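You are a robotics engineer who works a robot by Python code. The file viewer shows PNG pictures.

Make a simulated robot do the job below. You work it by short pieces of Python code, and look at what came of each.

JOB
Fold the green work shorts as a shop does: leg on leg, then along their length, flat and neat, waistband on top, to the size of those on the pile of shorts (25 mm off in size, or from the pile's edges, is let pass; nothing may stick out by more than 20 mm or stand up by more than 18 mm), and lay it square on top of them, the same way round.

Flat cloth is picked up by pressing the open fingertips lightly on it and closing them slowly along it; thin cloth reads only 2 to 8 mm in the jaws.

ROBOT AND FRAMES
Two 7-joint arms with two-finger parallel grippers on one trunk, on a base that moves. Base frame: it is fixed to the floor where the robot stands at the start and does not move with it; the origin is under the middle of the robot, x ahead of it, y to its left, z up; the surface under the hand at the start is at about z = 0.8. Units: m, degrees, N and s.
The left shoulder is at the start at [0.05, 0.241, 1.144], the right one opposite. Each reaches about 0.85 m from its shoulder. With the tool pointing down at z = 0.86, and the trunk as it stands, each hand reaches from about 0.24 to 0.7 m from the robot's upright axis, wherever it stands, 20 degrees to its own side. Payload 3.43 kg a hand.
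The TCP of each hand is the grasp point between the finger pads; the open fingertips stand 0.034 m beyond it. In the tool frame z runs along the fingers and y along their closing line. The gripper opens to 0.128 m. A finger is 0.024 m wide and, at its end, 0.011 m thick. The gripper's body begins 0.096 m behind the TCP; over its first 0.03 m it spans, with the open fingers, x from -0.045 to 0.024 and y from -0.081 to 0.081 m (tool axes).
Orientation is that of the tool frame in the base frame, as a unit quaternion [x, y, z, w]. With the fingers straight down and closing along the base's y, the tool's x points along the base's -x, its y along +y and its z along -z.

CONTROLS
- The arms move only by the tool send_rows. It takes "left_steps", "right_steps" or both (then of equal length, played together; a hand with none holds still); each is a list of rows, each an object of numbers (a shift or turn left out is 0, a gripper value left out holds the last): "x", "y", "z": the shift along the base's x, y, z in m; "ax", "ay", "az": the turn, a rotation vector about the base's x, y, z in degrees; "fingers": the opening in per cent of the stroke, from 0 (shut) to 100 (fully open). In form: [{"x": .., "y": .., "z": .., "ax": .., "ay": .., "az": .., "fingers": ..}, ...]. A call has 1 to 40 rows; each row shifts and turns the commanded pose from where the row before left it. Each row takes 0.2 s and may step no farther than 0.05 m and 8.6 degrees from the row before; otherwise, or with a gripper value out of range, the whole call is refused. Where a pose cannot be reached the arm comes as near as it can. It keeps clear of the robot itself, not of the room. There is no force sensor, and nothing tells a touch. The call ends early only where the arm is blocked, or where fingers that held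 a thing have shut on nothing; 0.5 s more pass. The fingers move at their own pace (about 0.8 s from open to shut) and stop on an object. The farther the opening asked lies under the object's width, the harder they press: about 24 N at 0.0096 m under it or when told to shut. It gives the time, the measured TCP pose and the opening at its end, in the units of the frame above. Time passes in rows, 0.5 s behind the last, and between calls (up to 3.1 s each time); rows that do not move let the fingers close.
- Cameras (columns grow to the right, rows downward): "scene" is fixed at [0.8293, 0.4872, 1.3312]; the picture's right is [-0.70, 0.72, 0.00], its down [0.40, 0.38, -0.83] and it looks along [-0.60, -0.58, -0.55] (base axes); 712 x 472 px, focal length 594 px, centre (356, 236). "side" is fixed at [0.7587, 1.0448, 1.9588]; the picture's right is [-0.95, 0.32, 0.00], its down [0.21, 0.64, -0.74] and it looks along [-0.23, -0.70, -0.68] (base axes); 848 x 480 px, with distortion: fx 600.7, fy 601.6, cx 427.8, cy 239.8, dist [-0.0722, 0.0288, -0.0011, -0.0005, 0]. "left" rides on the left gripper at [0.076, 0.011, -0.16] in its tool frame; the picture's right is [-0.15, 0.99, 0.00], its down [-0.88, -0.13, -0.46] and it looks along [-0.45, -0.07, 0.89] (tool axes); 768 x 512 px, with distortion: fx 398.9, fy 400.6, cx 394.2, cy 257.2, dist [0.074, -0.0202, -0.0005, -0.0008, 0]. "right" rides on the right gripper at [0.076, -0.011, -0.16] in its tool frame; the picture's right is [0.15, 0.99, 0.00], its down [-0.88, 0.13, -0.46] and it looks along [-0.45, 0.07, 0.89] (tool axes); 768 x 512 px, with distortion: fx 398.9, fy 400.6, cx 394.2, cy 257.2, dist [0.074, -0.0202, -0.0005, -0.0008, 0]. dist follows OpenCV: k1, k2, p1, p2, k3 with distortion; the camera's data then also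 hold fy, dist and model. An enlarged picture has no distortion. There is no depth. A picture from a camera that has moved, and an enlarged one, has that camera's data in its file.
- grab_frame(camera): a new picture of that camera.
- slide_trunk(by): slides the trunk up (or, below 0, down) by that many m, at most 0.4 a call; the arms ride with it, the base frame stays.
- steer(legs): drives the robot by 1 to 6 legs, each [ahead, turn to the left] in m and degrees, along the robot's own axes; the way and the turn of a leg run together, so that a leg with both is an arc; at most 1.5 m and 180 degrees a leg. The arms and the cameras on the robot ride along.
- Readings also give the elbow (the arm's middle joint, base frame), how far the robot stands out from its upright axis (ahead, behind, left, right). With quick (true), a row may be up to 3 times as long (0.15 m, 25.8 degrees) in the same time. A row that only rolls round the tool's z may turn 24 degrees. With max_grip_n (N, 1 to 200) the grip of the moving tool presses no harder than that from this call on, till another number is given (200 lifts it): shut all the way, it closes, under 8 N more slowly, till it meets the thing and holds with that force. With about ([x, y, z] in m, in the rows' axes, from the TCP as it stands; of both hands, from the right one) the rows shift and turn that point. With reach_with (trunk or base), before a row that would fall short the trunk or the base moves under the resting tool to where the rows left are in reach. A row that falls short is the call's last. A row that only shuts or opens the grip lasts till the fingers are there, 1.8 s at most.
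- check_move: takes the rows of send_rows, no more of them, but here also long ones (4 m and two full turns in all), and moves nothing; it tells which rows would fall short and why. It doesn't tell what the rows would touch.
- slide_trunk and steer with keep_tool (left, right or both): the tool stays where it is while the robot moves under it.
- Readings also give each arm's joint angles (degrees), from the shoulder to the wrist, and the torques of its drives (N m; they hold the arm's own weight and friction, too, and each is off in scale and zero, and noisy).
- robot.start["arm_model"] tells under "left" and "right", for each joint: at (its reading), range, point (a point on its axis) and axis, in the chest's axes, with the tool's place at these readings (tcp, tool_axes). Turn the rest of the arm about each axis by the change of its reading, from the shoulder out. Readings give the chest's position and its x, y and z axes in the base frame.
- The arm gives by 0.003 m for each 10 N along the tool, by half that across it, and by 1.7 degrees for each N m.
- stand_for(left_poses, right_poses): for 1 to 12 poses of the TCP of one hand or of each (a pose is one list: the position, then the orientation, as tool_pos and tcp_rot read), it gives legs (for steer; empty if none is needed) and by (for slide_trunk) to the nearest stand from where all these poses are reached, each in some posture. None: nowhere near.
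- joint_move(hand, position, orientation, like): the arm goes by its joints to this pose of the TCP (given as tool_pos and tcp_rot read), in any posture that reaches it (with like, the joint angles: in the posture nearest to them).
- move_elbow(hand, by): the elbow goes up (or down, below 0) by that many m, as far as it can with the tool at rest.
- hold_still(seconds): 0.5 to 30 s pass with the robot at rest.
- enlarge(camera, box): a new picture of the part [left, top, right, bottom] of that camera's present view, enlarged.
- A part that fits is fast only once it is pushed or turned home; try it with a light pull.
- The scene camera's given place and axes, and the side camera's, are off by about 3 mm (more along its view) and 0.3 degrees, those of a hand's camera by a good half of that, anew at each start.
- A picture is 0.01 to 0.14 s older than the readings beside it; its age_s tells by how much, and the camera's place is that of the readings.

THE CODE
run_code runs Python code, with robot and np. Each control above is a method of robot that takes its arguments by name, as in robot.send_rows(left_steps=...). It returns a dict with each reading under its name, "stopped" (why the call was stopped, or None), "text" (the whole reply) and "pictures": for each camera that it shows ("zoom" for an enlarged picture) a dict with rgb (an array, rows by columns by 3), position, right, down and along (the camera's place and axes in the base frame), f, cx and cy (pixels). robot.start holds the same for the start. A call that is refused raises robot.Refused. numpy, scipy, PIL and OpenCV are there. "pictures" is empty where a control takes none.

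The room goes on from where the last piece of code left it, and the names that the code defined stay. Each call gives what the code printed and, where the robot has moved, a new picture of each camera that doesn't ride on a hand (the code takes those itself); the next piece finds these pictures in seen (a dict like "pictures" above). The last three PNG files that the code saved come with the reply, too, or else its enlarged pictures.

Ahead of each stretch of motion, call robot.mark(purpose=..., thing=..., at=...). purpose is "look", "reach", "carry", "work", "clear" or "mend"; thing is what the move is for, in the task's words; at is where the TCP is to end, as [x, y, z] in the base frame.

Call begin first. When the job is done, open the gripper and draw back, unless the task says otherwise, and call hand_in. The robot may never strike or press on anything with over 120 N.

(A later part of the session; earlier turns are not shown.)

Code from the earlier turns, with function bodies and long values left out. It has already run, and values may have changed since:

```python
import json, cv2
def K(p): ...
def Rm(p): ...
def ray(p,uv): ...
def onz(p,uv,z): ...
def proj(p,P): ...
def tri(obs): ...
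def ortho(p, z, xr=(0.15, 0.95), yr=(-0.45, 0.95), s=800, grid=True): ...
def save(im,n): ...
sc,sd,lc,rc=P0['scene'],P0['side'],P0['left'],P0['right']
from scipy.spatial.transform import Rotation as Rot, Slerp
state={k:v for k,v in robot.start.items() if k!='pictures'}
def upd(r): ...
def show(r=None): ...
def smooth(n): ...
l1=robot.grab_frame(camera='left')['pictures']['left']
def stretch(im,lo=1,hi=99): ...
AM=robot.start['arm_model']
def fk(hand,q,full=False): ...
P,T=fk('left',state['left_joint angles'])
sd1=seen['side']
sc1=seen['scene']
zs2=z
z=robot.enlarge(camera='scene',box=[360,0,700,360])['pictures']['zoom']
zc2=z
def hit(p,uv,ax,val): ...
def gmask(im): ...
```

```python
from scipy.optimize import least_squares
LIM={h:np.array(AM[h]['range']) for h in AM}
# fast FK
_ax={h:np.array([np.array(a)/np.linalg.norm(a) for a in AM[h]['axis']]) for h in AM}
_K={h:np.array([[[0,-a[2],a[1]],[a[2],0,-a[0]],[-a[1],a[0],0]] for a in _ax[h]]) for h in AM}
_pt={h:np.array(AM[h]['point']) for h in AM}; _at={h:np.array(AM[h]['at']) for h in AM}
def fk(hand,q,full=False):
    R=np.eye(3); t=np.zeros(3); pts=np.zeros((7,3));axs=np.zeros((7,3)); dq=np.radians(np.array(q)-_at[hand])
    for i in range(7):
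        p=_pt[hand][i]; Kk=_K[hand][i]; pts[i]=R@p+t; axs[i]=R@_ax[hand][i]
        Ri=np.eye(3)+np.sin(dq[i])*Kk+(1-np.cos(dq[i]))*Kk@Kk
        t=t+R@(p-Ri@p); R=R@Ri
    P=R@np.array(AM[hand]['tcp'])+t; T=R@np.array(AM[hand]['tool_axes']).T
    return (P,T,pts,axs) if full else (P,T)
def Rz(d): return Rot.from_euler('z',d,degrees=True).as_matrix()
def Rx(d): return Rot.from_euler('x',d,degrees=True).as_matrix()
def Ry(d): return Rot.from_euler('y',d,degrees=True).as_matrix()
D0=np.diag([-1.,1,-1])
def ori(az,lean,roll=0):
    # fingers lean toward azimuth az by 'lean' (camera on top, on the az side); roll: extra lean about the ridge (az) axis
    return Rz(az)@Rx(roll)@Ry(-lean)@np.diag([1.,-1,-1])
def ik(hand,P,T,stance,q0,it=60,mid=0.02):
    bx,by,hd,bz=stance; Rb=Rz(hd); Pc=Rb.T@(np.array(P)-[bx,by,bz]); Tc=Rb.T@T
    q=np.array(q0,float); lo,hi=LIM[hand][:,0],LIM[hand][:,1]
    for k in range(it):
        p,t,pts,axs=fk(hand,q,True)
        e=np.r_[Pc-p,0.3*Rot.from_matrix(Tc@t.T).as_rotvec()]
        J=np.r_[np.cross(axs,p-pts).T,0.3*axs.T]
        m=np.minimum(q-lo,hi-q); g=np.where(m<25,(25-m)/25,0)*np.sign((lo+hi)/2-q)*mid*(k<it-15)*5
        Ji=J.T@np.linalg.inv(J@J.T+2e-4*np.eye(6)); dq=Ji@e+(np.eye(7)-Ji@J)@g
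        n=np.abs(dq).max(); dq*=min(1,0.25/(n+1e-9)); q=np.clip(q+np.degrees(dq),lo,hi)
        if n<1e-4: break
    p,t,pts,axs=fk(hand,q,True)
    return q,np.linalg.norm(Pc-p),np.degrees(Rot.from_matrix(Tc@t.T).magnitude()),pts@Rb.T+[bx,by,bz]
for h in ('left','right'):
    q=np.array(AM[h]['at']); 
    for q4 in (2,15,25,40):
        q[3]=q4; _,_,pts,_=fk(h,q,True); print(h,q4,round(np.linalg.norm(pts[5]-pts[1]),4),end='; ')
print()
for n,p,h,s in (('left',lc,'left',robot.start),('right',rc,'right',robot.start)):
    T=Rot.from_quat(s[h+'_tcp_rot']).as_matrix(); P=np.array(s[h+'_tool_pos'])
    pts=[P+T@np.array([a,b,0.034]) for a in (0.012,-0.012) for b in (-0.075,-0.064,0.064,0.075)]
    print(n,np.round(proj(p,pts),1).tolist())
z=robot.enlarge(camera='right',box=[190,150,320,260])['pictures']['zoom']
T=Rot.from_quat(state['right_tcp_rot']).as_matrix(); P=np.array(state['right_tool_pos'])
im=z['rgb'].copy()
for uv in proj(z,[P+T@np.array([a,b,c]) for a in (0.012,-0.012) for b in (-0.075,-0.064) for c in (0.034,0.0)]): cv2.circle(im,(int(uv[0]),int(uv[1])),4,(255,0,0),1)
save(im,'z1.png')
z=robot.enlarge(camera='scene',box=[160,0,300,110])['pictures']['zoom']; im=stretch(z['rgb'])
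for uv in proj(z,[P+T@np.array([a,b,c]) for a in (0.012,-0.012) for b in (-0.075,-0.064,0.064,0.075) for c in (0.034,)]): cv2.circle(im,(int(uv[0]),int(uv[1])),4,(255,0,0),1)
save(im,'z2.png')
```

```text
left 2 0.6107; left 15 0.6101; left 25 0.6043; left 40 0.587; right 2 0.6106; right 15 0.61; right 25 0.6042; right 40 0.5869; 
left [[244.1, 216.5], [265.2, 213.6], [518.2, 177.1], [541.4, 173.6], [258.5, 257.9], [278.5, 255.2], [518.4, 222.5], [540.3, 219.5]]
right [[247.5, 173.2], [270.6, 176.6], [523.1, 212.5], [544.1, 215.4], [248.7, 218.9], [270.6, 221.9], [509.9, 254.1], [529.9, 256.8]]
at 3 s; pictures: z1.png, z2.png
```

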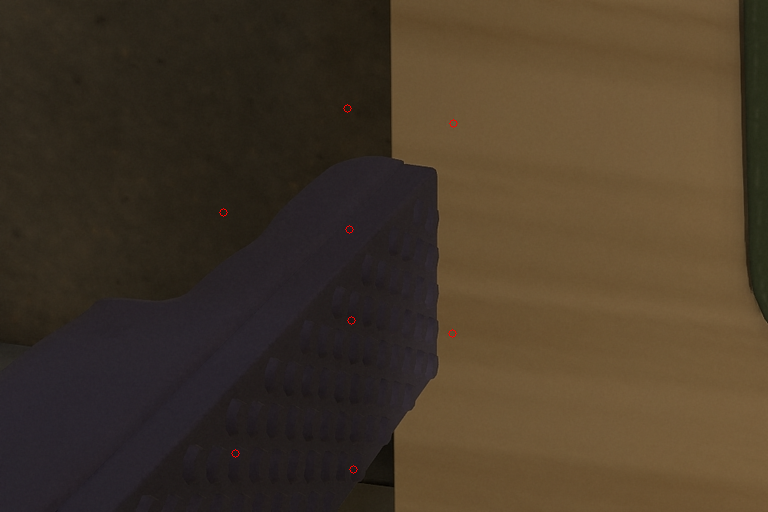

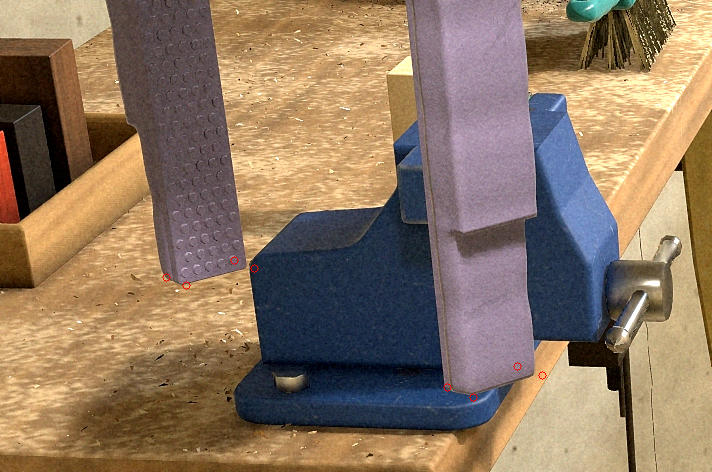

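```python
COR={k:np.zeros(6) for k in ('scene','side','left','right')}
def fix(p,cam,c=None):
    c=COR[cam] if c is None else c
    R=Rm(p); q=dict(p); q['position']=np.array(p['position'])+R.T@c[:3]
    R2=Rot.from_rotvec(c[3:]).as_matrix()@R; q['right'],q['down'],q['along']=R2; return q
def tipP(s,h,a,b): return np.array(s[h+'_tool_pos'])+Rot.from_quat(s[h+'_tcp_rot']).as_matrix()@np.array([a,b,0.034])
S0=robot.start
feat={'rho':[('scene',sc,(252,229)),('side',sd,(420.5,226)),('left',lc,(80,205)),('right',rc,(332,62))],
'rhi':[('scene',sc,(377,310)),('side',sd,(454,295)),('left',lc,(308,174)),('right',rc,(586,101)),('left',l1,(22,122))],
'lhi':[('scene',sc,(418,334)),('side',sd,(464,314)),('left',lc,(363,166)),('right',rc,(647,110)),('left',l1,(82,114))],
'lho':[('side',sd,(508,408)),('left',lc,(606,129)),('left',l1,(321,79)),('scene',sc,(636,466))],
'cr':[('scene',sc,(290,402)),('side',sd,(388,322)),('left',lc,(362,299)),('left',l1,(129,261))],
'tc':[('scene',sc,(266,194)),('side',sd,(443,203))]}
known=[('left',lc,(269,214),tipP(S0,'left',.012,-.064)),('left',lc,(281,254),tipP(S0,'left',-.012,-.064)),('left',lc,(524,178),tipP(S0,'left',.012,.064)),('left',lc,(524.5,222),tipP(S0,'left',-.012,.064)),
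('right',rc,(267,186),tipP(S0,'right',.012,-.064)),('right',rc,(267,228),tipP(S0,'right',-.012,-.064)),('right',rc,(522,222),tipP(S0,'right',.012,.064)),('right',rc,(510,262),tipP(S0,'right',-.012,.064)),
('scene',z,(183,284),tipP(S0,'right',-.012,-.064)),('scene',z,(246,267),tipP(S0,'right',.012,-.064)),('scene',z,(535,375),tipP(S0,'right',.012,.075))]
cams=list(COR); names=list(feat)
def res(v):
    C={k:v[6*i:6*i+6] for i,k in enumerate(cams)}; z0=v[24]; r=[]
    for j,n in enumerate(names):
        X=np.r_[v[25+2*j:27+2*j],z0+(0 if n=='tc' else 0.003)]
        for cam,p,uv in feat[n]: r+=list((proj(fix(p,cam,C[cam]),X)[0]-uv)/1.2)
    for cam,p,uv,X in known: r+=list((proj(fix(p,cam,C[cam]),X)[0]-uv)/(6 if p is z else 2.))
    for k in cams:
        s=1 if k in('scene','side') else .6
        r+=list(C[k][:3]/(0.003*s))+list(C[k][3:]/np.radians(.3*s))
    return np.array(r)
v0=np.r_[np.zeros(24),0.8,[0.364,-.206,.364,.076,.364,.146,.364,.428,.551,.11,.265,-.29]]
sol=least_squares(res,v0,x_scale=0.001); v=sol.x
for i,k in enumerate(cams): COR[k]=v[6*i:6*i+6]; print(k,COR[k])
cov=np.linalg.inv(sol.jac.T@sol.jac)
print('z0',v[24],np.sqrt(cov[24,24]),{n:v[25+2*j:27+2*j] for j,n in enumerate(names)}); print(np.round(sol.fun,1))
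def cam(n,box=None):
    p=(robot.grab_frame(camera=n)['pictures'][n] if box is None else robot.enlarge(camera=n,box=box)['pictures']['zoom']); return fix(p,n)
z=cam('side',[245,270,385,430]); save(stretch(z['rgb']),'z1.png')
save(ortho(z,0.803,xr=(0.7,0.9),yr=(-0.15,0.37),s=2000),'o.png')
```

```text
scene [ 0.0007 -0.0006  0.0025  0.0018  0.0009 -0.0033]
side [ 0.0008  0.0005 -0.0007  0.0022 -0.001   0.0031]
left [-0.0016 -0.0003  0.0009  0.0022  0.0028  0.0037]
right [ 0.0005 -0.0033  0.0005 -0.0036 -0.0033 -0.001 ]
z0 0.7969617598839951 0.001329840438107123 {'rho': array([ 0.3627, -0.2071]), 'rhi': array([0.3626, 0.076 ]), 'lhi': array([0.3624, 0.1457]), 'lho': array([0.3614, 0.4281]), 'cr': array([0.5504, 0.111 ]), 'tc': array([ 0.2641, -0.2901])}
[-1.2  1.8 -0.1 -0.1 -0.4 -0.5  0.4 -0.4  1.2 -0.4 -0.1 -0.2 -1.2  0.2
  0.3  0.3  0.3  0.5  0.2 -0.  -0.4  0.3 -0.2  0.2  0.5 -0.3 -0.3  0.5
  1.2 -0.  -0.3 -0.8  1.1  0.5 -0.9  0.1  0.1 -0.5 -0.4  0.3  0.6  0.1
 -0.3  0.1  0.1  0.  -0.1 -0.1  0.1 -0.6  0.7  0.2 -0.1 -0.6 -0.5  0.3
  0.4 -0.6  0.4  0.9 -0.6 -0.8 -1.1 -0.2 -0.2 -0.2  0.5 -0.3  0.6 -0.4
  0.2 -0.2  0.8  0.3  0.2 -0.6  0.3  0.2 -0.2  0.4 -0.2  0.6 -0.9 -0.2
  0.5  0.7  0.9  1.2  0.3 -1.9  0.3 -1.1 -1.  -0.3]
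at 3 s; pictures: z1.png, o.png
```

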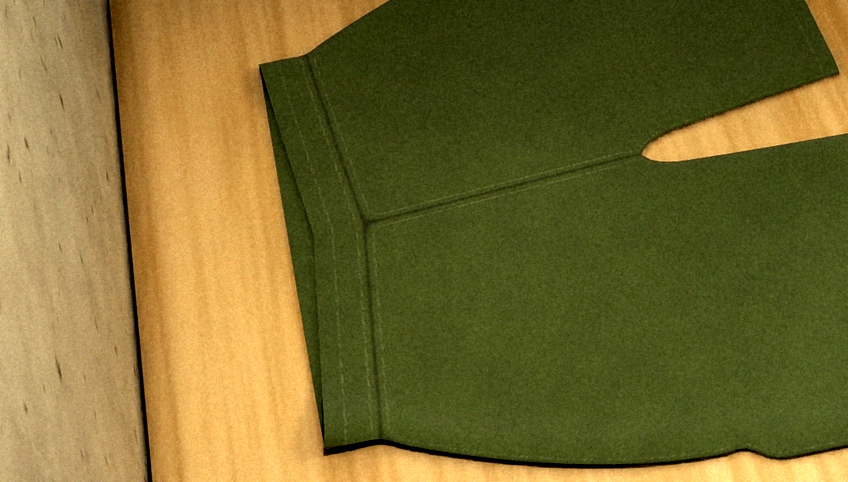

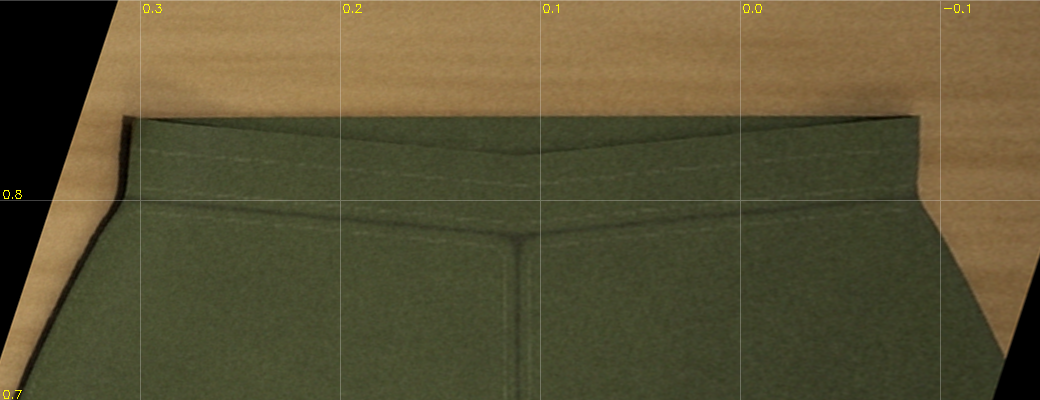

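```python
ZT=0.797; YS=0.111
def tcp_from_tip(C,T):
    # C: lowest point of the fingertips' mid line
    s=-np.sign(T[2,0]) if abs(T[2,0])>1e-3 else 0
    return np.array(C)-T@np.array([0.012*s*min(1,abs(T[2,0])/0.15),0,0.034])
def segd(a,b,c,d,n=12):
    A=a+(b-a)*np.linspace(0,1,n)[:,None];B=c+(d-c)*np.linspace(0,1,n)[:,None]
    return np.linalg.norm(A[:,None]-B[None],axis=2).min()
def caps(pts,P,T):
    return [(pts[1],pts[3],0.055),(pts[3],pts[5],0.05),(pts[5],P-T[:,2]*0.13,0.045),
      (P+T@[-0.01,-0.06,-0.115],P+T@[-0.01,0.06,-0.115],0.036),(P+T@[0.076,-0.02,-0.165],P+T@[0.076,0.02,-0.165],0.03),(P-T[:,2]*0.1,P+T[:,2]*0.02,0.03)]
def clear(cl,cr): return min(segd(a,b,c,d)-r-s for a,b,r in cl for c,d,s in cr)
def bodyclear(cs,st):
    bx,by,hd,bz=st; out=9
    for i,(a,b,r) in enumerate(cs):
        A=(a+(b-a)*np.linspace(0.45 if i==0 else 0,1,10)[:,None]-[bx,by,bz])@Rz(hd)
        for c,h in (([0.02,0,0.0],[0.135,0.16,0.11]),([0,0,-0.2],[0.135,0.14,0.08]),([0.0,0,0.26],[0.13,0.09,0.15])):
            out=min(out,np.linalg.norm(np.maximum(np.abs(A-c)-h,0),axis=1).min()-r)
    return out
def f1(phi,ln=50,lf=50,azf=12,lmid=12,lend=20):
    a=np.radians(phi); k=1-0.04*np.sin(a)
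    Cn=np.array([0.397,YS+0.30*np.cos(a)*k,ZT+0.30*np.sin(a)*k]); Cf=np.array([0.815,YS+0.16*np.cos(a)*k,ZT+0.16*np.sin(a)*k])
    lean=np.interp(phi,[0,30,90,180],[ln,ln,lmid,lend]); az=np.interp(phi,[0,20,165,180],[90,90,-90,-90])
    Tn=ori(az,lean); Tf=ori(np.interp(phi,[0,180],[0,-azf]),lf)
    return tcp_from_tip(Cf,Tf),Tf,tcp_from_tip(Cn,Tn),Tn
def track(st,poses,ql,qr,verbose=False):
    worst=[0,0,9,9]
    for i,(Pl,Tl,Pr,Tr) in enumerate(poses):
        ql,el,al,pl=ik('left',Pl,Tl,st,ql); qr,er,ar,pr=ik('right',Pr,Tr,st,qr)
        cl,cr=caps(pl,Pl,Tl),caps(pr,Pr,Tr); c=clear(cl,cr); b=min(bodyclear(cl,st),bodyclear(cr,st))
        if verbose: print(i,np.round(ql).astype(int),round(el,3),np.round(qr).astype(int),round(er,3),'arm-arm %.3f body %.3f'%(c,b),pl[3].round(2),pr[3].round(2))
        worst=[max(worst[0],el),max(worst[1],er),min(worst[2],c),min(worst[3],b)]
    return np.round(worst,3)
poses=[f1(p) for p in range(0,181,15)]
rng=np.random.default_rng(0)
st=(0.08,0,8,1.10)
for h,P,T in (('left',)+poses[0][:2],('right',)+poses[0][2:]):
    sols=[]
    for k in range(25):
        q,e,a,pts=ik(h,P,T,st,rng.uniform(LIM[h][:,0],LIM[h][:,1]),it=90)
        if e<0.01: sols.append((np.round(q).astype(int).tolist(),round(e,3),pts[3].round(2).tolist()))
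    print(h); [print('  ',s) for s in sorted(sols)]
```

```text
left
   ([47, -19, 21, 66, -13, -59, 159], np.float64(0.0), [0.34, 0.19, 0.91])
   ([49, -23, 30, 66, 163, 58, -27], np.float64(0.0), [0.34, 0.17, 0.92])
   ([59, 22, -56, 66, 31, -51, -147], np.float64(0.0), [0.34, 0.38, 0.96])
   ([59, 22, -54, 66, 30, -52, -149], np.float64(0.0), [0.34, 0.38, 0.96])
   ([62, 24, -61, 66, -147, 50, 36], np.float64(0.0), [0.34, 0.39, 0.97])
   ([63, 24, -63, 66, -146, 49, 37], np.float64(0.0), [0.34, 0.39, 0.98])
   ([68, 26, -73, 66, -142, 46, 42], np.float64(0.0), [0.35, 0.4, 1.0])
   ([93, 23, -122, 66, -127, 28, 70], np.float64(0.0), [0.37, 0.39, 1.11])
   ([94, 23, -122, 66, -127, 28, 70], np.float64(0.0), [0.37, 0.39, 1.11])
   ([98, 20, -131, 66, 55, -24, -103], np.float64(0.0), [0.38, 0.38, 1.13])
right
   ([40, -23, -60, 72, 36, -61, 167], np.float64(0.008), [0.33, -0.07, 0.89])
   ([40, -23, -60, 72, 36, -61, 167], np.float64(0.008), [0.33, -0.07, 0.89])
   ([40, -23, -60, 72, 36, -61, 167], np.float64(0.008), [0.33, -0.07, 0.89])
   ([56, -18, -78, 72, -129, 50, 2], np.float64(0.0), [0.39, -0.09, 0.94])
   ([58, -17, -80, 72, -128, 48, 3], np.float64(0.0), [0.39, -0.09, 0.95])
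   ([61, -17, -83, 72, -126, 46, 6], np.float64(0.0), [0.4, -0.09, 0.96])
   ([61, -17, -83, 72, -125, 45, 6], np.float64(0.0), [0.4, -0.09, 0.96])
   ([61, -17, -82, 72, -126, 46, 5], np.float64(0.0), [0.4, -0.09, 0.96])
   ([69, -17, -91, 72, -120, 39, 12], np.float64(0.0), [0.42, -0.09, 1.0])
   ([70, -17, -92, 72, -119, 38, 13], np.float64(0.0), [0.42, -0.09, 1.0])
   ([74, -17, -97, 72, -116, 34, 16], np.float64(0.0), [0.42, -0.08, 1.02])
   ([78, -17, -101, 72, -113, 31, 19], np.float64(0.0), [0.43, -0.08, 1.04])
at 3 s; pictures: none, as the robot has not moved
```

```python
ql0=[68,26,-73,66,-142,46,42]; qr0=[61,-17,-83,72,-126,46,6]
for bx in (0.0,0.04,0.08):
  for hd in (0,8):
    for bz in (1.144,1.08):
      for lf in (40,50):
        st=(bx,0,hd,bz); print(st,lf,track(st,[f1(p,lf=lf) for p in range(0,181,20)],ql0,qr0))
```

```text
(0.0, 0, 0, 1.144) 40 [ 0.068  0.098 -0.073 -0.035]
(0.0, 0, 0, 1.144) 50 [ 0.039  0.098 -0.05  -0.035]
(0.0, 0, 0, 1.08) 40 [ 0.054  0.072 -0.07  -0.032]
(0.0, 0, 0, 1.08) 50 [ 0.025  0.072 -0.063 -0.032]
(0.0, 0, 8, 1.144) 40 [ 0.127  0.    -0.07  -0.026]
(0.0, 0, 8, 1.144) 50 [ 0.104  0.    -0.061 -0.026]
(0.0, 0, 8, 1.08) 40 [ 0.118  0.    -0.083 -0.019]
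(0.0, 0, 8, 1.08) 50 [ 0.094  0.    -0.075 -0.019]
(0.04, 0, 0, 1.144) 40 [ 0.026  0.062 -0.034 -0.036]
(0.04, 0, 0, 1.144) 50 [ 0.     0.062 -0.034 -0.036]
(0.04, 0, 0, 1.08) 40 [ 0.014  0.045 -0.039 -0.033]
(0.04, 0, 0, 1.08) 50 [ 0.     0.045 -0.035 -0.033]
(0.04, 0, 8, 1.144) 40 [ 0.118  0.    -0.066 -0.031]
(0.04, 0, 8, 1.144) 50 [ 0.061  0.    -0.052 -0.03 ]
(0.04, 0, 8, 1.08) 40 [ 0.097  0.    -0.057 -0.029]
(0.04, 0, 8, 1.08) 50 [ 0.107  0.    -0.057 -0.03 ]
(0.08, 0, 0, 1.144) 40 [ 0.     0.051 -0.027 -0.037]
(0.08, 0, 0, 1.144) 50 [ 0.     0.051 -0.01  -0.037]
(0.08, 0, 0, 1.08) 40 [ 0.     0.033 -0.024 -0.034]
(0.08, 0, 0, 1.08) 50 [ 0.     0.033 -0.012 -0.034]
(0.08, 0, 8, 1.144) 40 [ 0.066  0.    -0.031 -0.031]
(0.08, 0, 8, 1.144) 50 [ 0.     0.    -0.028 -0.026]
(0.08, 0, 8, 1.08) 40 [ 0.077  0.03  -0.034 -0.029]
(0.08, 0, 8, 1.08) 50 [ 0.     0.03  -0.03  -0.018]
at 3 s; pictures: none, as the robot has not moved
```

```python
print(track((0.08,0,5,1.144),[f1(p,lf=50) for p in range(0,181,15)],ql0,qr0,True))
```

```text
0 [  68   30  -82   66 -144   40   52] 0.0 [  59  -21  -89   65 -122   39    1] 0.0 arm-arm -0.021 body -0.031 [0.35 0.41 1.04] [ 0.38 -0.09  1.  ]
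1 [  73   32  -83   70 -140   43   50] 0.0 [  70  -17  -87   75 -118   44   10] 0.0 arm-arm -0.009 body -0.019 [0.36 0.41 1.06] [ 0.41 -0.1   1.05]
2 [  76   32  -83   73 -137   48   49] 0.0 [  81  -14  -86   91 -128   55   40] 0.0 arm-arm 0.020 body -0.008 [0.36 0.41 1.08] [ 0.43 -0.12  1.1 ]
3 [  79   30  -82   74 -135   52   48] 0.0 [ 101  -17  -84   94 -115   72   62] 0.0 arm-arm -0.012 body -0.015 [0.37 0.4  1.09] [ 0.43 -0.1   1.2 ]
4 [  81   26  -81   74 -134   55   49] 0.0 [117 -16 -83  91 -94  80  76] 0.0 arm-arm 0.008 body -0.018 [0.38 0.39 1.1 ] [ 0.4  -0.11  1.28]
5 [  83   22  -81   73 -134   57   50] 0.0 [126 -10 -84  89 -76  87  85] 0.0 arm-arm 0.050 body -0.009 [0.39 0.37 1.11] [ 0.38 -0.14  1.32]
6 [  84   17  -82   71 -135   59   52] 0.0 [130  -1 -88  93 -62  90  96] 0.0 arm-arm 0.084 body 0.015 [0.4  0.34 1.11] [ 0.38 -0.19  1.34]
7 [  84   11  -82   67 -136   59   53] 0.0 [133  10 -92 106 -59  90 115] 0.0 arm-arm 0.108 body 0.041 [0.41 0.31 1.11] [ 0.38 -0.25  1.36]
8 [  83    6  -83   63 -138   58   54] 0.0 [136  19 -97 118 -59  89 132] 0.0 arm-arm 0.109 body 0.038 [0.41 0.28 1.11] [ 0.37 -0.3   1.36]
9 [  81    1  -85   57 -139   55   56] 0.0 [ 138   25 -108  127  -60   84  148] 0.0 arm-arm 0.108 body 0.026 [0.42 0.25 1.1 ] [ 0.36 -0.33  1.35]
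10 [  80   -4  -90   51 -139   50   58] 0.0 [ 146   22 -129  133  -60   68  160] 0.0 arm-arm 0.110 body 0.014 [0.41 0.23 1.09] [ 0.34 -0.32  1.38]
11 [  77   -9  -93   44 -139   45   58] 0.0 [ 144   10 -147  133  -60   50  172] 0.003 arm-arm 0.118 body 0.003 [0.41 0.2  1.08] [ 0.35 -0.26  1.38]
12 [  73  -13  -96   35 -140   38   58] 0.0 [ 138  -10 -147  133  -61   27  172] 0.092 arm-arm 0.117 body -0.007 [0.4  0.18 1.06] [ 0.36 -0.15  1.36]
[ 0.     0.092 -0.021 -0.031]
at 3 s; pictures: none, as the robot has not moved
```

```python
def pose(h): return np.array(state[h+'_tool_pos']),Rot.from_quat(state[h+'_tcp_rot']).as_matrix()
def rows_from(seq,start):
    P,T=start; rows=[]
    for it in seq:
        P2,T2=it[0],it[1]; d=np.array(P2)-P; a=np.degrees(Rot.from_matrix(T2@T.T).as_rotvec())
        r=dict(x=float(d[0]),y=float(d[1]),z=float(d[2]),ax=float(a[0]),ay=float(a[1]),az=float(a[2]))
        if len(it)>2 and it[2] is not None: r['fingers']=float(np.clip(it[2]/0.128*100,0,100))
        rows.append(r); P,T=np.array(P2),T2
    return rows
def cur_stance():
    x,y,h=state['robot x, y, heading']; return (state['chest position'][0],state['chest position'][1],h,state['chest position'][2])
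def emul(seq,st):
    c=cur_stance(); R=Rz(c[2])@Rz(st[2]).T
    return [(R@(np.array(s[0])-[st[0],st[1],st[3]])+[c[0],c[1],c[3]],R@s[1]) for s in seq]
def chk(left=None,right=None,st=None):
    kw={}
    for h,s in (('left',left),('right',right)):
        if s is not None: kw[h+'_steps']=rows_from(emul(s,st) if st else s,pose(h))
    return robot.check_move(**kw)['text']
def near(phi,ln=55,az0=90,az1=-80,lmid=25,lend=10):
    a=np.radians(phi); k=1-0.04*np.sin(a)
    Cn=np.array([0.397,YS+0.30*np.cos(a)*k,ZT+0.30*np.sin(a)*k])
    lean=np.interp(phi,[0,45,100,180],[ln,ln,lmid,lend]); az=np.interp(phi,[0,40,165,180],[az0,az0,az1,az1])
    T=ori(az,lean); return tcp_from_tip(Cn,T),T
for st in [(0.05,0,5,1.144),(0.05,0,10,1.144),(0.08,0,5,1.144),(0.08,0,10,1.144),(0.05,0.05,5,1.144),(0.08,0.05,0,1.144),(0.08,0.05,5,1.2)]:
    P,T=near(0)
    seq=[(np.array([0.45,0.1,1.0]),ori(135,25)),(P+[0,0,0.05],T)]+[near(p) for p in range(0,181,15)]
    print(st,chk(right=seq,st=st))
```

```text
(0.05, 0, 5, 1.144) right hand would fall short: row 3, 9, 10, 11, 12, 13 (row 3: the arm would meet the robot's body; short by 0.05 m and 0.0 degrees; another posture of the arm reaches the last pose; with reach_with the robot looks for a place from which the rows are in reach)
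(0.05, 0, 10, 1.144) right hand would fall short: row 9, 10, 11, 12, 13, 14 (row 9: the arm would meet the robot's body; short by 0.045 m and 14.0 degrees; another posture of the arm reaches the last pose; with reach_with the robot looks for a place from which the rows are in reach)
(0.08, 0, 5, 1.144) right hand would fall short: row 3, 8, 9, 10, 11, 12, 13, 15 (row 3: the arm would meet the robot's body; short by 0.051 m and 0.0 degrees; another posture of the arm reaches the last pose; with reach_with the robot looks for a place from which the rows are in reach)
(0.08, 0, 10, 1.144) right hand would fall short: row 8, 9, 10, 11, 12, 13, 15 (row 8: the arm would meet the robot's body; short by 0.009 m and 3.0 degrees; another posture of the arm reaches the last pose; with reach_with the robot looks for a place from which the rows are in reach)
(0.05, 0.05, 5, 1.144) right hand would fall short: row 9, 10, 11, 12, 13 (row 9: the arm would meet the robot's body; short by 0.07 m and 22.0 degrees; another posture of the arm reaches the last pose; with reach_with the robot looks for a place from which the rows are in reach)
(0.08, 0.05, 0, 1.144) right hand would fall short: row 8, 9, 10, 11, 12, 13, 14 (row 8: the arm would meet the robot's body; short by 0.019 m and 6.0 degrees; another posture of the arm reaches the last pose; with reach_with the robot looks for a place from which the rows are in reach)
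(0.08, 0.05, 5, 1.2) every row is in reach
at 3 s; pictures: scene, side
```

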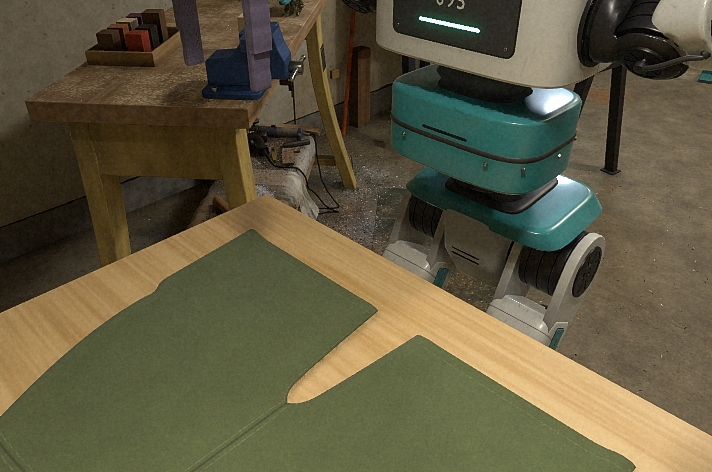

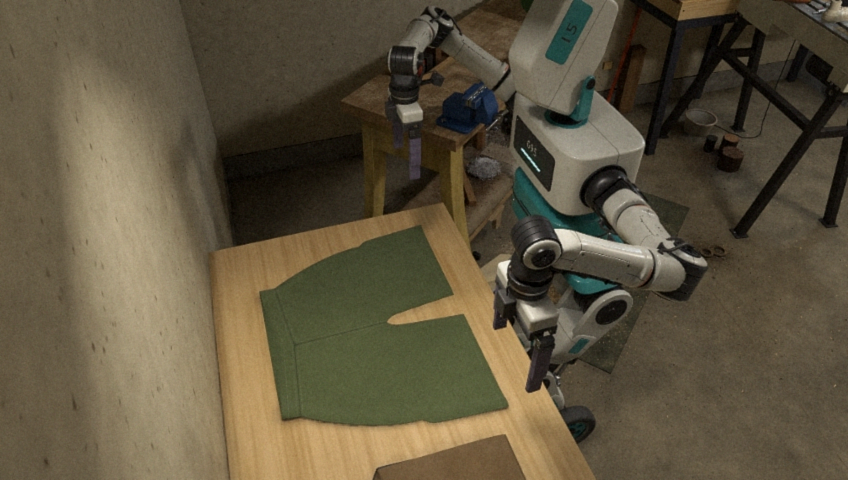

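```python
def far(phi,lf=52,az0=0,az1=-12,x=0.812):
    a=np.radians(phi); k=1-0.04*np.sin(a)
    C=np.array([x,YS+0.16*np.cos(a)*k,ZT+0.16*np.sin(a)*k]); T=ori(np.interp(phi,[0,90,180],[az0,az0,az1]),lf); return tcp_from_tip(C,T),T
for st in [(0.07,0,8,1.144),(0.07,0,10,1.144),(0.09,0,8,1.144),(0.09,0,10,1.144),(0.07,0,10,1.2),(0.09,0,10,1.2),(0.06,0.04,4,1.144),(0.08,0.04,4,1.144),(0.08,0.04,4,1.2),(0.08,0.06,0,1.2)]:
    kw=dict(lmid=5,lend=5)
    P,T=near(0)
    seq=[(np.array([0.45,0.1,1.0]),ori(135,25)),(P+[0,0,0.05],T)]+[near(p,**kw) for p in range(0,181,15)]
    t=chk(right=seq,st=st)
    Pl,Tl=far(180); q,e,a,pts=ik('left',Pl,Tl,st,[73,-13,-96,35,-140,38,58])
    Pl,Tl=far(0); Pr,Tr=near(0); best=[]
    qr,er,_,pr=ik('right',Pr,Tr,st,qr0)
    for q0 in ([68,30,-82,66,-144,40,52],[94,23,-122,66,-127,28,70]):
        ql,el,_,pl=ik('left',Pl,Tl,st,q0); best.append(round(clear(caps(pl,Pl,Tl),caps(pr,Pr,Tr)),3))
    print(st,t[:130],'| left end',np.round(q).astype(int),round(e,3),'clear',best)
```

```text
(0.07, 0, 8, 1.144) every row is in reach | left end [  71  -22  -93   21 -138   32   50] 0.0 clear [np.float64(-0.012), np.float64(0.014)]
(0.07, 0, 10, 1.144) every row is in reach | left end [  71  -23  -92   12 -134   29   42] 0.071 clear [np.float64(-0.018), np.float64(0.01)]
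(0.09, 0, 8, 1.144) every row is in reach | left end [  74  -15 -102   38 -141   37   65] 0.0 clear [np.float64(-0.001), np.float64(0.022)]
(0.09, 0, 10, 1.144) every row is in reach | left end [  73  -19 -100   32 -140   35   59] 0.0 clear [np.float64(-0.005), np.float64(0.019)]
(0.07, 0, 10, 1.2) every row is in reach | left end [  64  -23 -126    2 -102   20   41] 0.131 clear [np.float64(-0.009), np.float64(0.014)]
(0.09, 0, 10, 1.2) every row is in reach | left end [  65  -23  -98   10 -140   24   51] 0.076 clear [np.float64(-0.001), np.float64(0.02)]
(0.06, 0.04, 4, 1.144) every row is in reach | left end [  71  -23  -94    8 -134   29   46] 0.068 clear [np.float64(0.006), np.float64(0.025)]
(0.08, 0.04, 4, 1.144) right hand would fall short: row 8, 9, 10, 11, 12, 13, 14, 15 (row 8: the arm would meet the robot's body; short by 0.007 m and 2. | left end [  73  -19 -100   28 -140   36   62] 0.0 clear [np.float64(0.016), np.float64(0.035)]
(0.08, 0.04, 4, 1.2) every row is in reach | left end [  65  -23 -103    8 -137   25   56] 0.068 clear [np.float64(0.018), np.float64(0.037)]
(0.08, 0.06, 0, 1.2) every row is in reach | left end [  66  -23 -103    8 -139   27   60] 0.043 clear [np.float64(0.031), np.float64(0.048)]
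at 3 s; pictures: scene, side
```

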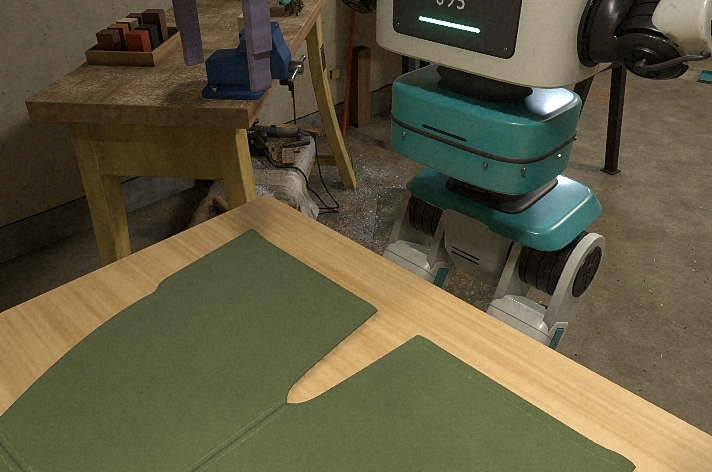

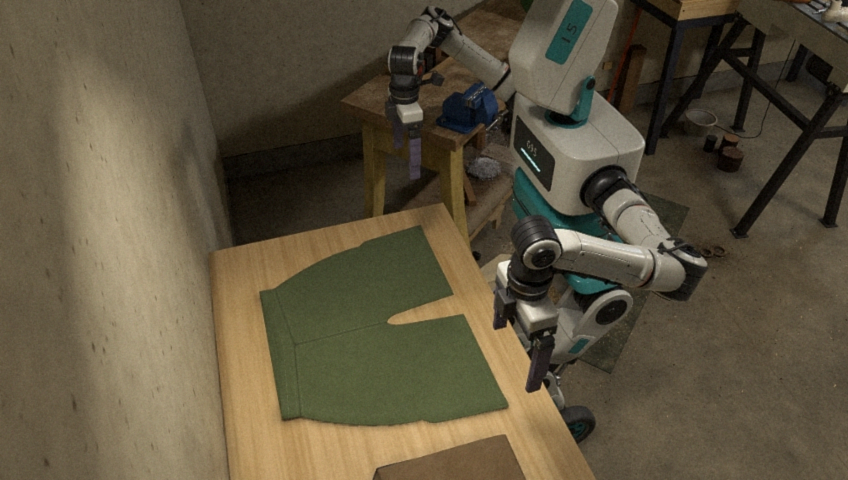

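```python
ST=(0.09,0.007,9,1.144)
def world(h,q,st):
    P,T,pts,_=fk(h,q,True); R=Rz(st[2]); o=np.array([st[0],st[1],st[3]]); return R@P+o,R@T,pts@R.T+o
Pl,Tl=far(0); Pr,Tr=near(0)
qr,er,_,pr=ik('right',Pr,Tr,ST,qr0)
for q0 in ([94,23,-122,66,-127,28,70],[100,18,-135,66,-120,24,80],[105,10,-145,66,-110,24,90]):
    ql,el,_,pl=ik('left',Pl,Tl,ST,q0,mid=0); print(np.round(ql),pl[3],round(clear(caps(pl,Pl,Tl),caps(pr,Pr,Tr)),3))
    q=ql
    for p in range(0,181,20):
        q,e,a,pts=ik('left',*far(p),ST,q,mid=0)
    print('   end',np.round(q),round(e,4))
Ph=Pl+[-0.06,0.02,0.12]
qh,e,a,pts=ik('left',Ph,Tl,ST,[94,23,-122,66,-127,28,70],mid=0); print(Ph,np.round(qh),pts[3])
q0=np.array(state['left_joint angles'])
for s in np.linspace(0,1,11):
    P,T,pts=world('left',q0+(qh-q0)*s,ST); print(round(s,1),P,pts[3],pts[5])
```

```text
[  87.   22. -120.   66. -143.   29.   82.] [0.3752 0.3978 1.1168] 0.022
   end [  79.  -21. -120.   33. -126.   31.   69.] 0.0
[  92.   19. -131.   66. -144.   25.   93.] [0.3837 0.3833 1.1403] 0.031
   end [  83.  -23. -132.   33. -116.   28.   73.] 0.0
[  96.   15. -141.   66. -146.   22.  106.] [0.3909 0.3653 1.1598] 0.039
   end [  83.  -23. -135.   33. -113.   27.   74.] 0.0072
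[0.7326 0.291  0.9474] [ 105.   37. -121.   93. -134.   39.   78.] [0.3243 0.4621 1.2008]
0.0 [0.422  0.5701 1.1442] [0.1526 0.5414 1.2475] [0.4211 0.5687 1.3802]
0.1 [0.3934 0.638  1.1093] [0.1089 0.552  1.2278] [0.3772 0.622  1.3442]
0.2 [0.3744 0.6831 1.0528] [0.0806 0.559  1.1933] [0.348  0.6602 1.2862]
0.3 [0.3797 0.6982 0.9837] [0.0722 0.5622 1.1513] [0.3436 0.6744 1.2158]
0.4 [0.4155 0.6818 0.9175] [0.0852 0.5614 1.1104] [0.367  0.6597 1.1474]
0.5 [0.4777 0.6365 0.8696] [0.1172 0.5564 1.0792] [0.4115 0.6161 1.0952]
0.6 [0.553  0.5683 0.8492] [0.1629 0.547  1.0644] [0.4635 0.5492 1.0668]
0.7 [0.6253 0.4865 0.8563] [0.2144 0.5329 1.07  ] [0.5082 0.4694 1.0604]
0.8 [0.6813 0.403  0.8821] [0.2634 0.514  1.0967] [0.536  0.3905 1.0677]
0.9 [0.7159 0.3327 0.9151] [0.3021 0.4904 1.142 ] [0.5467 0.3271 1.0795]
1.0 [0.7326 0.291  0.9474] [0.3243 0.4621 1.2008] [0.5466 0.291  1.0926]
at 3 s; pictures: none, as the robot has not moved
```

```python
q=np.array([92,19,-131,66,-144,25,93.])
Ph=Pl+[-0.06,0.02,0.21]
for s in np.linspace(0,1,8):
    q,e,a,pts=ik('left',Pl+(Ph-Pl)*s,Tl,ST,q,mid=0)
qh=q; print(Ph,np.round(qh),pts[3])
for s in np.linspace(0,1,11):
    P,T,pts=world('left',q0+(qh-q0)*s,ST); print(round(s,1),P,pts[3],pts[5])
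robot.mark(purpose='reach',thing='green work shorts',at=[float(a) for a in Pl])
r=upd(robot.steer(legs=[[0.09,9]])); print(r['text'])
```

```text
[0.7326 0.291  1.0374] [ 127.   30. -138.   93. -113.   31.   74.] [0.3058 0.4295 1.2979]
0.0 [0.422  0.5701 1.1442] [0.1526 0.5414 1.2475] [0.4211 0.5687 1.3802]
0.1 [0.394  0.6338 1.1103] [0.1044 0.5526 1.226 ] [0.3705 0.6263 1.345 ]
0.2 [0.3831 0.6696 1.0515] [0.0762 0.5596 1.1868] [0.3405 0.6653 1.2836]
0.3 [0.4046 0.6696 0.9826] [0.0738 0.5624 1.1407] [0.3438 0.6748 1.2106]
0.4 [0.4599 0.6324 0.925 ] [0.0976 0.5605 1.1003] [0.381  0.6497 1.1468]
0.5 [0.5355 0.5638 0.8952] [0.142  0.5536 1.0768] [0.4386 0.592  1.1085]
0.6 [0.6108 0.476  0.8971] [0.1973 0.541  1.0776] [0.4957 0.5115 1.1001]
0.7 [0.6686 0.3862 0.9216] [0.2515 0.5223 1.1051] [0.5355 0.4237 1.1128]
0.8 [0.7039 0.3142 0.9552] [0.293  0.4974 1.1562] [0.5527 0.3476 1.1333]
0.9 [0.7227 0.2786 0.9913] [0.3129 0.4664 1.2238] [0.5537 0.3001 1.1547]
1.0 [0.7326 0.291  1.0374] [0.3058 0.4295 1.2979] [0.5466 0.291  1.1826]
time: 4.2
left_tool_pos: [0.4221, 0.5683, 1.1439]
left_tcp_rot: [-0.08, 0.997, 0.001, 0.001]
left_gripper_width: 0.128
left_joint angles: [-39.1, 113.7, 63.7, 75.2, -76.7, 115.1, -172.4]
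left_joint torques: [7.95, 8.91, 5.32, -0.31, 0.14, -0.03, 0.06]
left_elbow: [0.152, 0.541, 1.248]
right_tool_pos: [0.5238, -0.0595, 1.125]
right_tcp_rot: [-0.077, 0.997, 0.0, 0.0]
right_gripper_width: 0.128
right_joint angles: [129.0, 31.4, -101.6, 94.7, -56.5, 96.9, -118.1]
right_joint torques: [11.15, -0.41, 5.88, -4.53, 0.19, -0.05, 0.04]
right_elbow: [0.4099, -0.334, 1.314]
trunk travel left (down, up): [-0.316, 0.086]
robot x, y, heading: [0.0858, 0.009, 8.9]
stands out: [0.47, 0.28, 0.58, 0.45]
chest position: [0.0881, 0.0068, 1.1443]
chest axes: [[0.9882, 0.1535, -0.0004], [-0.1535, 0.9882, -0.0002], [0.0004, 0.0002, 1.0]]
at 4 s; pictures: scene, side
```

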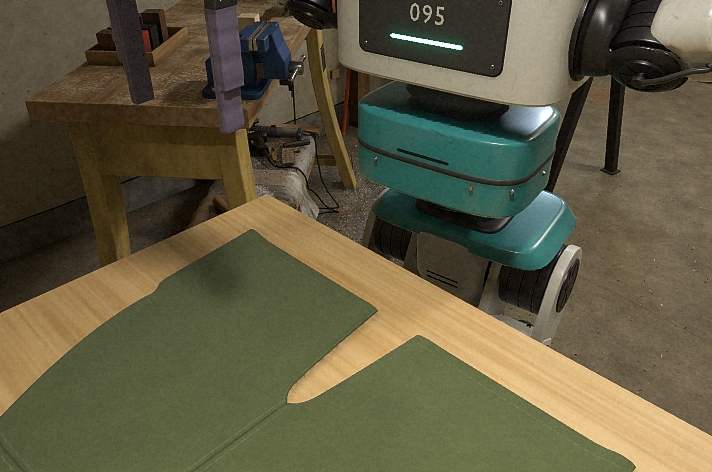

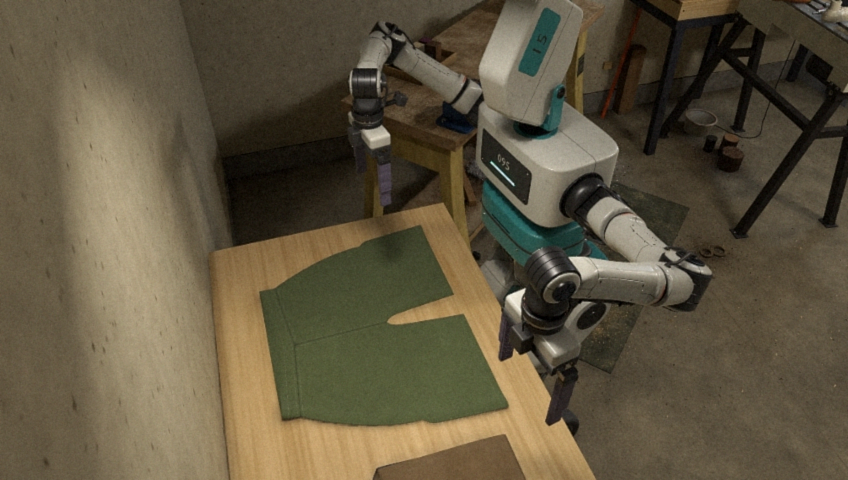

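```python
l2=cam('left'); l2z=cam('left',[230,30,620,310]); save(l2z['rgb'],'z1.png')
save(ortho(l2z,0.822,xr=(0.35,0.75),yr=(0.40,0.82),s=2000),'o.png')
try:
    r=upd(robot.joint_move(hand='left',position=[float(a) for a in Ph],orientation=[float(a) for a in Rot.from_matrix(Tl).as_quat()],like=[float(a) for a in qh])); show(r)
    save(cam('left')['rgb'],'l.png')
except robot.Refused as e: print('refused',e)
```

```text
stopped None
time 10.7
left_tool_pos [0.733, 0.291, 1.0373]
left_tcp_rot [0.899, -0.001, 0.438, 0.001]
left_gripper_width 0.128
left_joint angles [123.9, 32.3, -132.7, 92.7, -113.9, 34.2, 71.1]
left_elbow [0.306, 0.44, 1.283]
right_tool_pos [0.5241, -0.0595, 1.1254]
right_tcp_rot [-0.077, 0.997, 0.0, 0.001]
right_gripper_width 0.128
right_joint angles [129.1, 31.4, -101.6, 94.7, -56.5, 96.9, -118.1]
right_elbow [0.4099, -0.334, 1.314]
robot x, y, heading [0.0863, 0.009, 8.9]
chest position [0.0882, 0.0067, 1.1441]
stands out [0.73, 0.28, 0.47, 0.45]
at 11 s; pictures: scene, side, z1.png, o.png, l.png
```

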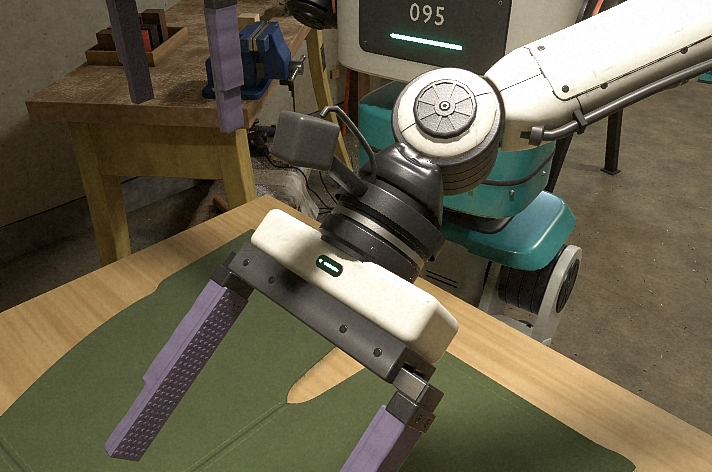

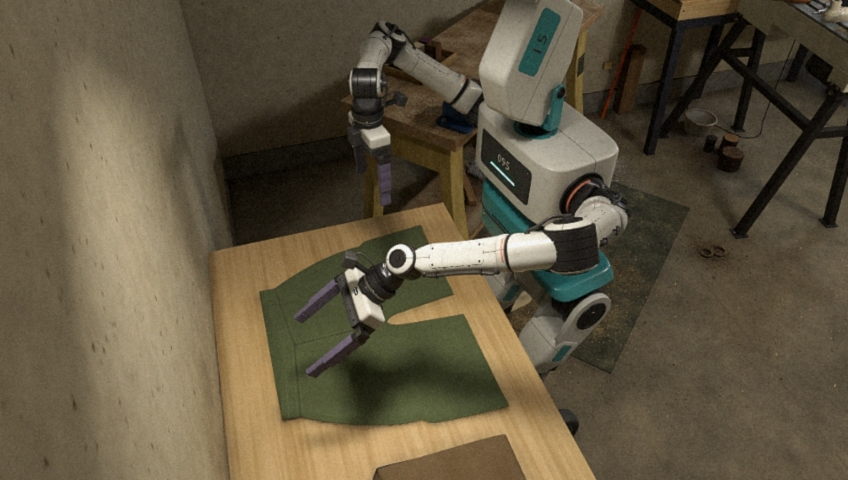

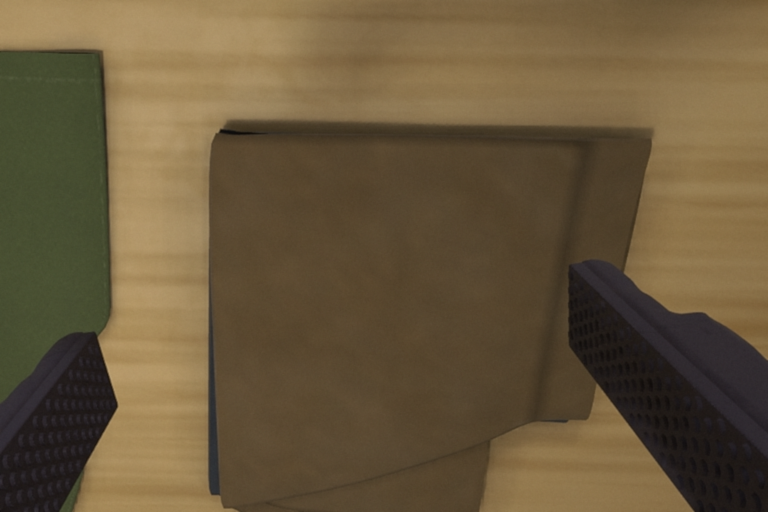

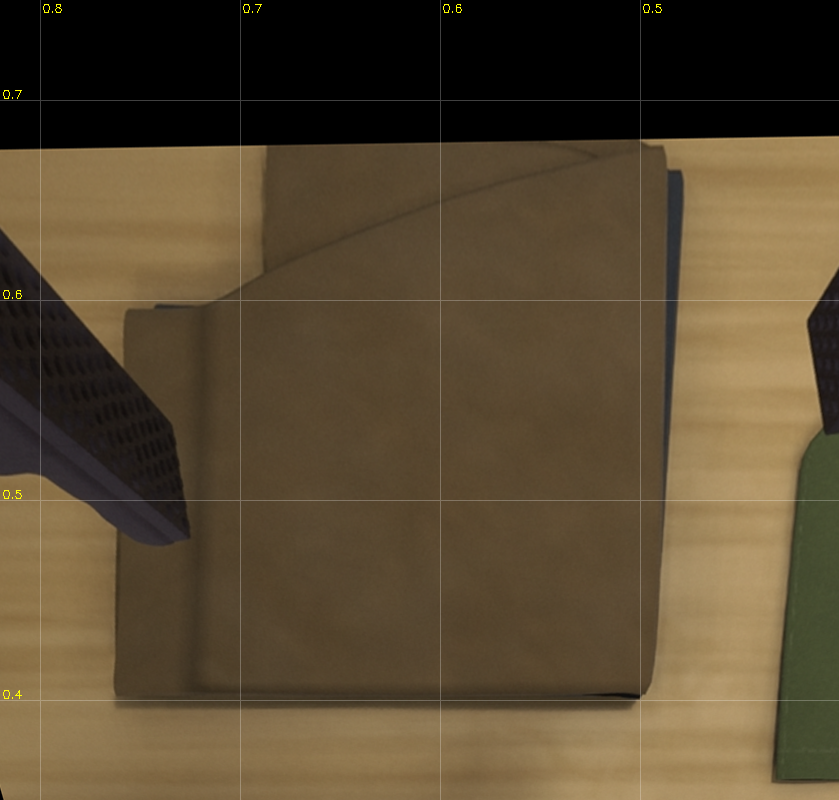

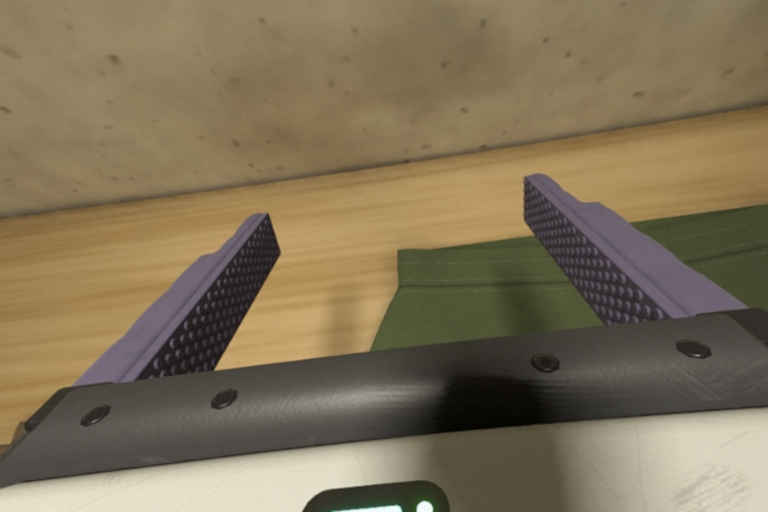

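```python
l3=cam('left'); print('waist corner',onz(l3,(398,250),0.802), tri([(l3,(398,250)),(fix(sd,'side'),(283,418))]))
CORN=np.array([-0.012,0,0.034])
def at(C,T): return (np.array(C,float)-T@CORN,T)
def ori2(zx,zy,psi):
    z=np.array([zx,zy,-np.sqrt(1-zx*zx-zy*zy)]); ax=np.cross([0,0,-1],z); n=np.linalg.norm(ax)
    R=np.eye(3) if n<1e-9 else Rot.from_rotvec(ax/n*np.arcsin(n)).as_matrix()
    return R@Rz(psi)@np.diag([1.,-1,-1])
def lerp(a,b,n,ease=True,f=None):
    s=smooth(n)[1:] if ease else np.arange(1,n+1)/n
    sl=Slerp([0,1],Rot.from_matrix([a[1],b[1]]))
    return [(a[0]+(b[0]-a[0])*t,sl(t).as_matrix(),None if f is None else f[0]+(f[1]-f[0])*t) for t in s]
XN,RN,XF,RF=0.411,0.297,0.812,0.148
def near(phi,ln=55,lend=45,psi1=-85):
    a=np.radians(phi); k=1-0.04*np.sin(a)
    C=[XN,YS+RN*np.cos(a)*k,ZT+RN*np.sin(a)*k]
    l=np.interp(phi,[0,25,160,180],[ln,ln,-lend,-lend]); psi=np.interp(phi,[0,25,165,180],[90,90,psi1,psi1])
    return at(C,ori2(0,np.sin(np.radians(l)),psi))
def far(phi,lf=52,az1=-10):
    a=np.radians(phi); k=1-0.04*np.sin(a)
    return at([XF,YS+RF*np.cos(a)*k,ZT+RF*np.sin(a)*k],ori(np.interp(phi,[0,90,180],[0,0,az1]),lf))
OP=0.044
Lh=at([XF,YS+RF+OP/2,ZT+0.03],ori(0,52)); Rh=at([XN-OP/2,YS+RN,ZT+0.03],ori(90,55))
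Lc=at([XF,YS+RF+OP/2,ZT],ori(0,52)); Rc=at([XN-OP/2,YS+RN,ZT],ori(90,55))
Ls=lerp(pose('left'),Lh,6)+[Lc]+[far(p) for p in range(0,181,12)]
Rs=lerp(pose('right'),Rh,6)+[Rc]+[near(p) for p in range(0,181,12)]
print(chk(Ls,Rs))
print(track(cur_stance(),[(a[0],a[1],b[0],b[1]) for a,b in zip(Ls,Rs)],state['left_joint angles'],state['right_joint angles'],True))
```

```text
waist corner [0.8462 0.3069 0.802 ] (array([0.8383, 0.3069, 0.8147]), [0.0017, 0.0017])
right hand would fall short: row 22, 23 (row 22: joint 3, 7 at its end (1 is at the shoulder); short by 0.008 m and 2.0 degrees; another posture of the arm reaches the last pose; with reach_with the robot looks for a place from which the rows are in reach)
0 [ 114   36 -122   91 -120   40   68] 0.0 [ 126   27 -103   94  -53   89 -106] 0.0 arm-arm 0.171 body 0.083 [0.31 0.45 1.24] [ 0.42 -0.31  1.31]
1 [ 110   34 -122   88 -124   38   71] 0.0 [ 120   21 -104   95  -49   74  -87] 0.0 arm-arm 0.114 body 0.070 [0.33 0.45 1.22] [ 0.45 -0.28  1.29]
2 [ 104   31 -122   84 -129   35   74] 0.0 [ 113   14 -107   96  -50   52  -66] 0.0 arm-arm 0.058 body 0.053 [0.34 0.44 1.2 ] [ 0.46 -0.23  1.26]
3 [  99   29 -122   78 -133   33   77] 0.0 [ 108    2 -115   94  -54   26  -42] 0.0 arm-arm 0.032 body 0.027 [0.36 0.43 1.18] [ 0.47 -0.17  1.23]
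4 [  94   26 -122   73 -136   30   79] 0.0 [ 109  -17 -129   88  -47   -2  -22] 0.0 arm-arm 0.031 body -0.016 [0.36 0.42 1.15] [ 0.43 -0.07  1.23]
5 [  91   24 -121   69 -138   28   79] 0.0 [  99  -23 -128   80    3  -11  -66] 0.012 arm-arm 0.028 body -0.027 [0.37 0.41 1.14] [ 0.43 -0.05  1.18]
6 [  87   23 -121   65 -142   27   82] 0.0 [  88  -21 -125   77   19  -12  -93] 0.0 arm-arm 0.030 body -0.022 [0.37 0.4  1.12] [ 0.43 -0.05  1.12]
7 [  87   20 -121   66 -143   29   84] 0.0 [  87  -19 -123   73   32  -10 -109] 0.0 arm-arm 0.013 body -0.018 [0.38 0.39 1.12] [ 0.44 -0.06  1.12]
8 [  91   21 -121   69 -139   31   82] 0.0 [  95  -15 -117   82   48  -13 -122] 0.0 arm-arm -0.005 body -0.009 [0.38 0.39 1.14] [ 0.45 -0.08  1.16]
9 [  95   21 -121   71 -135   33   80] 0.0 [ 100   -9 -110   90   60  -18 -133] 0.0 arm-arm -0.002 body 0.005 [0.38 0.39 1.16] [ 0.46 -0.11  1.19]
10 [  98   20 -121   73 -131   36   79] 0.0 [ 108   -5 -103   93   89  -30 -142] 0.0 arm-arm -0.002 body 0.011 [0.38 0.39 1.18] [ 0.46 -0.13  1.23]
11 [ 100   18 -120   74 -128   38   78] 0.0 [ 113   -2  -96   93  104  -45 -137] 0.0 arm-arm 0.013 body 0.017 [0.38 0.38 1.19] [ 0.45 -0.15  1.26]
12 [ 102   15 -119   73 -126   41   77] 0.0 [ 119    1  -93   92  114  -58 -127] 0.0 arm-arm 0.014 body 0.022 [0.39 0.36 1.2 ] [ 0.44 -0.17  1.29]
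13 [ 103   12 -118   72 -124   43   78] 0.0 [ 124    5  -93   92  122  -69 -116] 0.0 arm-arm 0.025 body 0.029 [0.39 0.34 1.2 ] [ 0.43 -0.19  1.32]
14 [ 103    8 -117   70 -123   45   78] 0.0 [ 129    8  -95   93  129  -78 -104] 0.0 arm-arm 0.042 body 0.037 [0.4  0.32 1.2 ] [ 0.42 -0.21  1.34]
15 [ 102    4 -116   67 -122   46   78] 0.0 [134  11 -99  96 133 -84 -92] 0.0 arm-arm 0.044 body 0.033 [0.4 0.3 1.2] [ 0.4  -0.23  1.35]
16 [ 100    0 -114   64 -124   47   77] 0.0 [ 138   14 -105  102  135  -88  -80] 0.0 arm-arm 0.044 body 0.026 [0.41 0.28 1.19] [ 0.39 -0.25  1.37]
17 [  95   -3 -109   60 -127   49   74] 0.0 [ 141   15 -112  108  135  -89  -67] 0.0 arm-arm 0.043 body 0.019 [0.41 0.27 1.16] [ 0.38 -0.26  1.38]
18 [  90   -5 -104   56 -132   50   71] 0.0 [ 143   14 -120  114  134  -88  -52] 0.0 arm-arm 0.042 body 0.013 [0.41 0.25 1.14] [ 0.37 -0.25  1.38]
19 [  84   -9 -100   52 -137   49   68] 0.0 [ 135   13 -123  119  126  -90  -31] 0.0 arm-arm 0.043 body 0.005 [0.41 0.23 1.11] [ 0.4  -0.24  1.35]
20 [  80  -12  -98   46 -140   47   66] 0.0 [ 124   10 -126  120  118  -93   -8] 0.0 arm-arm 0.046 body -0.003 [0.4  0.22 1.09] [ 0.44 -0.22  1.31]
21 [  77  -15 -100   41 -141   42   66] 0.0 [ 111   11 -128  120  107  -95   10] 0.0 arm-arm 0.033 body -0.010 [0.4  0.2  1.08] [ 0.47 -0.22  1.24]
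22 [  74  -17 -102   35 -141   37   65] 0.0 [  99   13 -129  116   96  -96   13] 0.0 arm-arm 0.033 body -0.017 [0.39 0.19 1.06] [ 0.48 -0.23  1.18]
[ 0.     0.012 -0.005 -0.027]
at 11 s; pictures: scene, side
```

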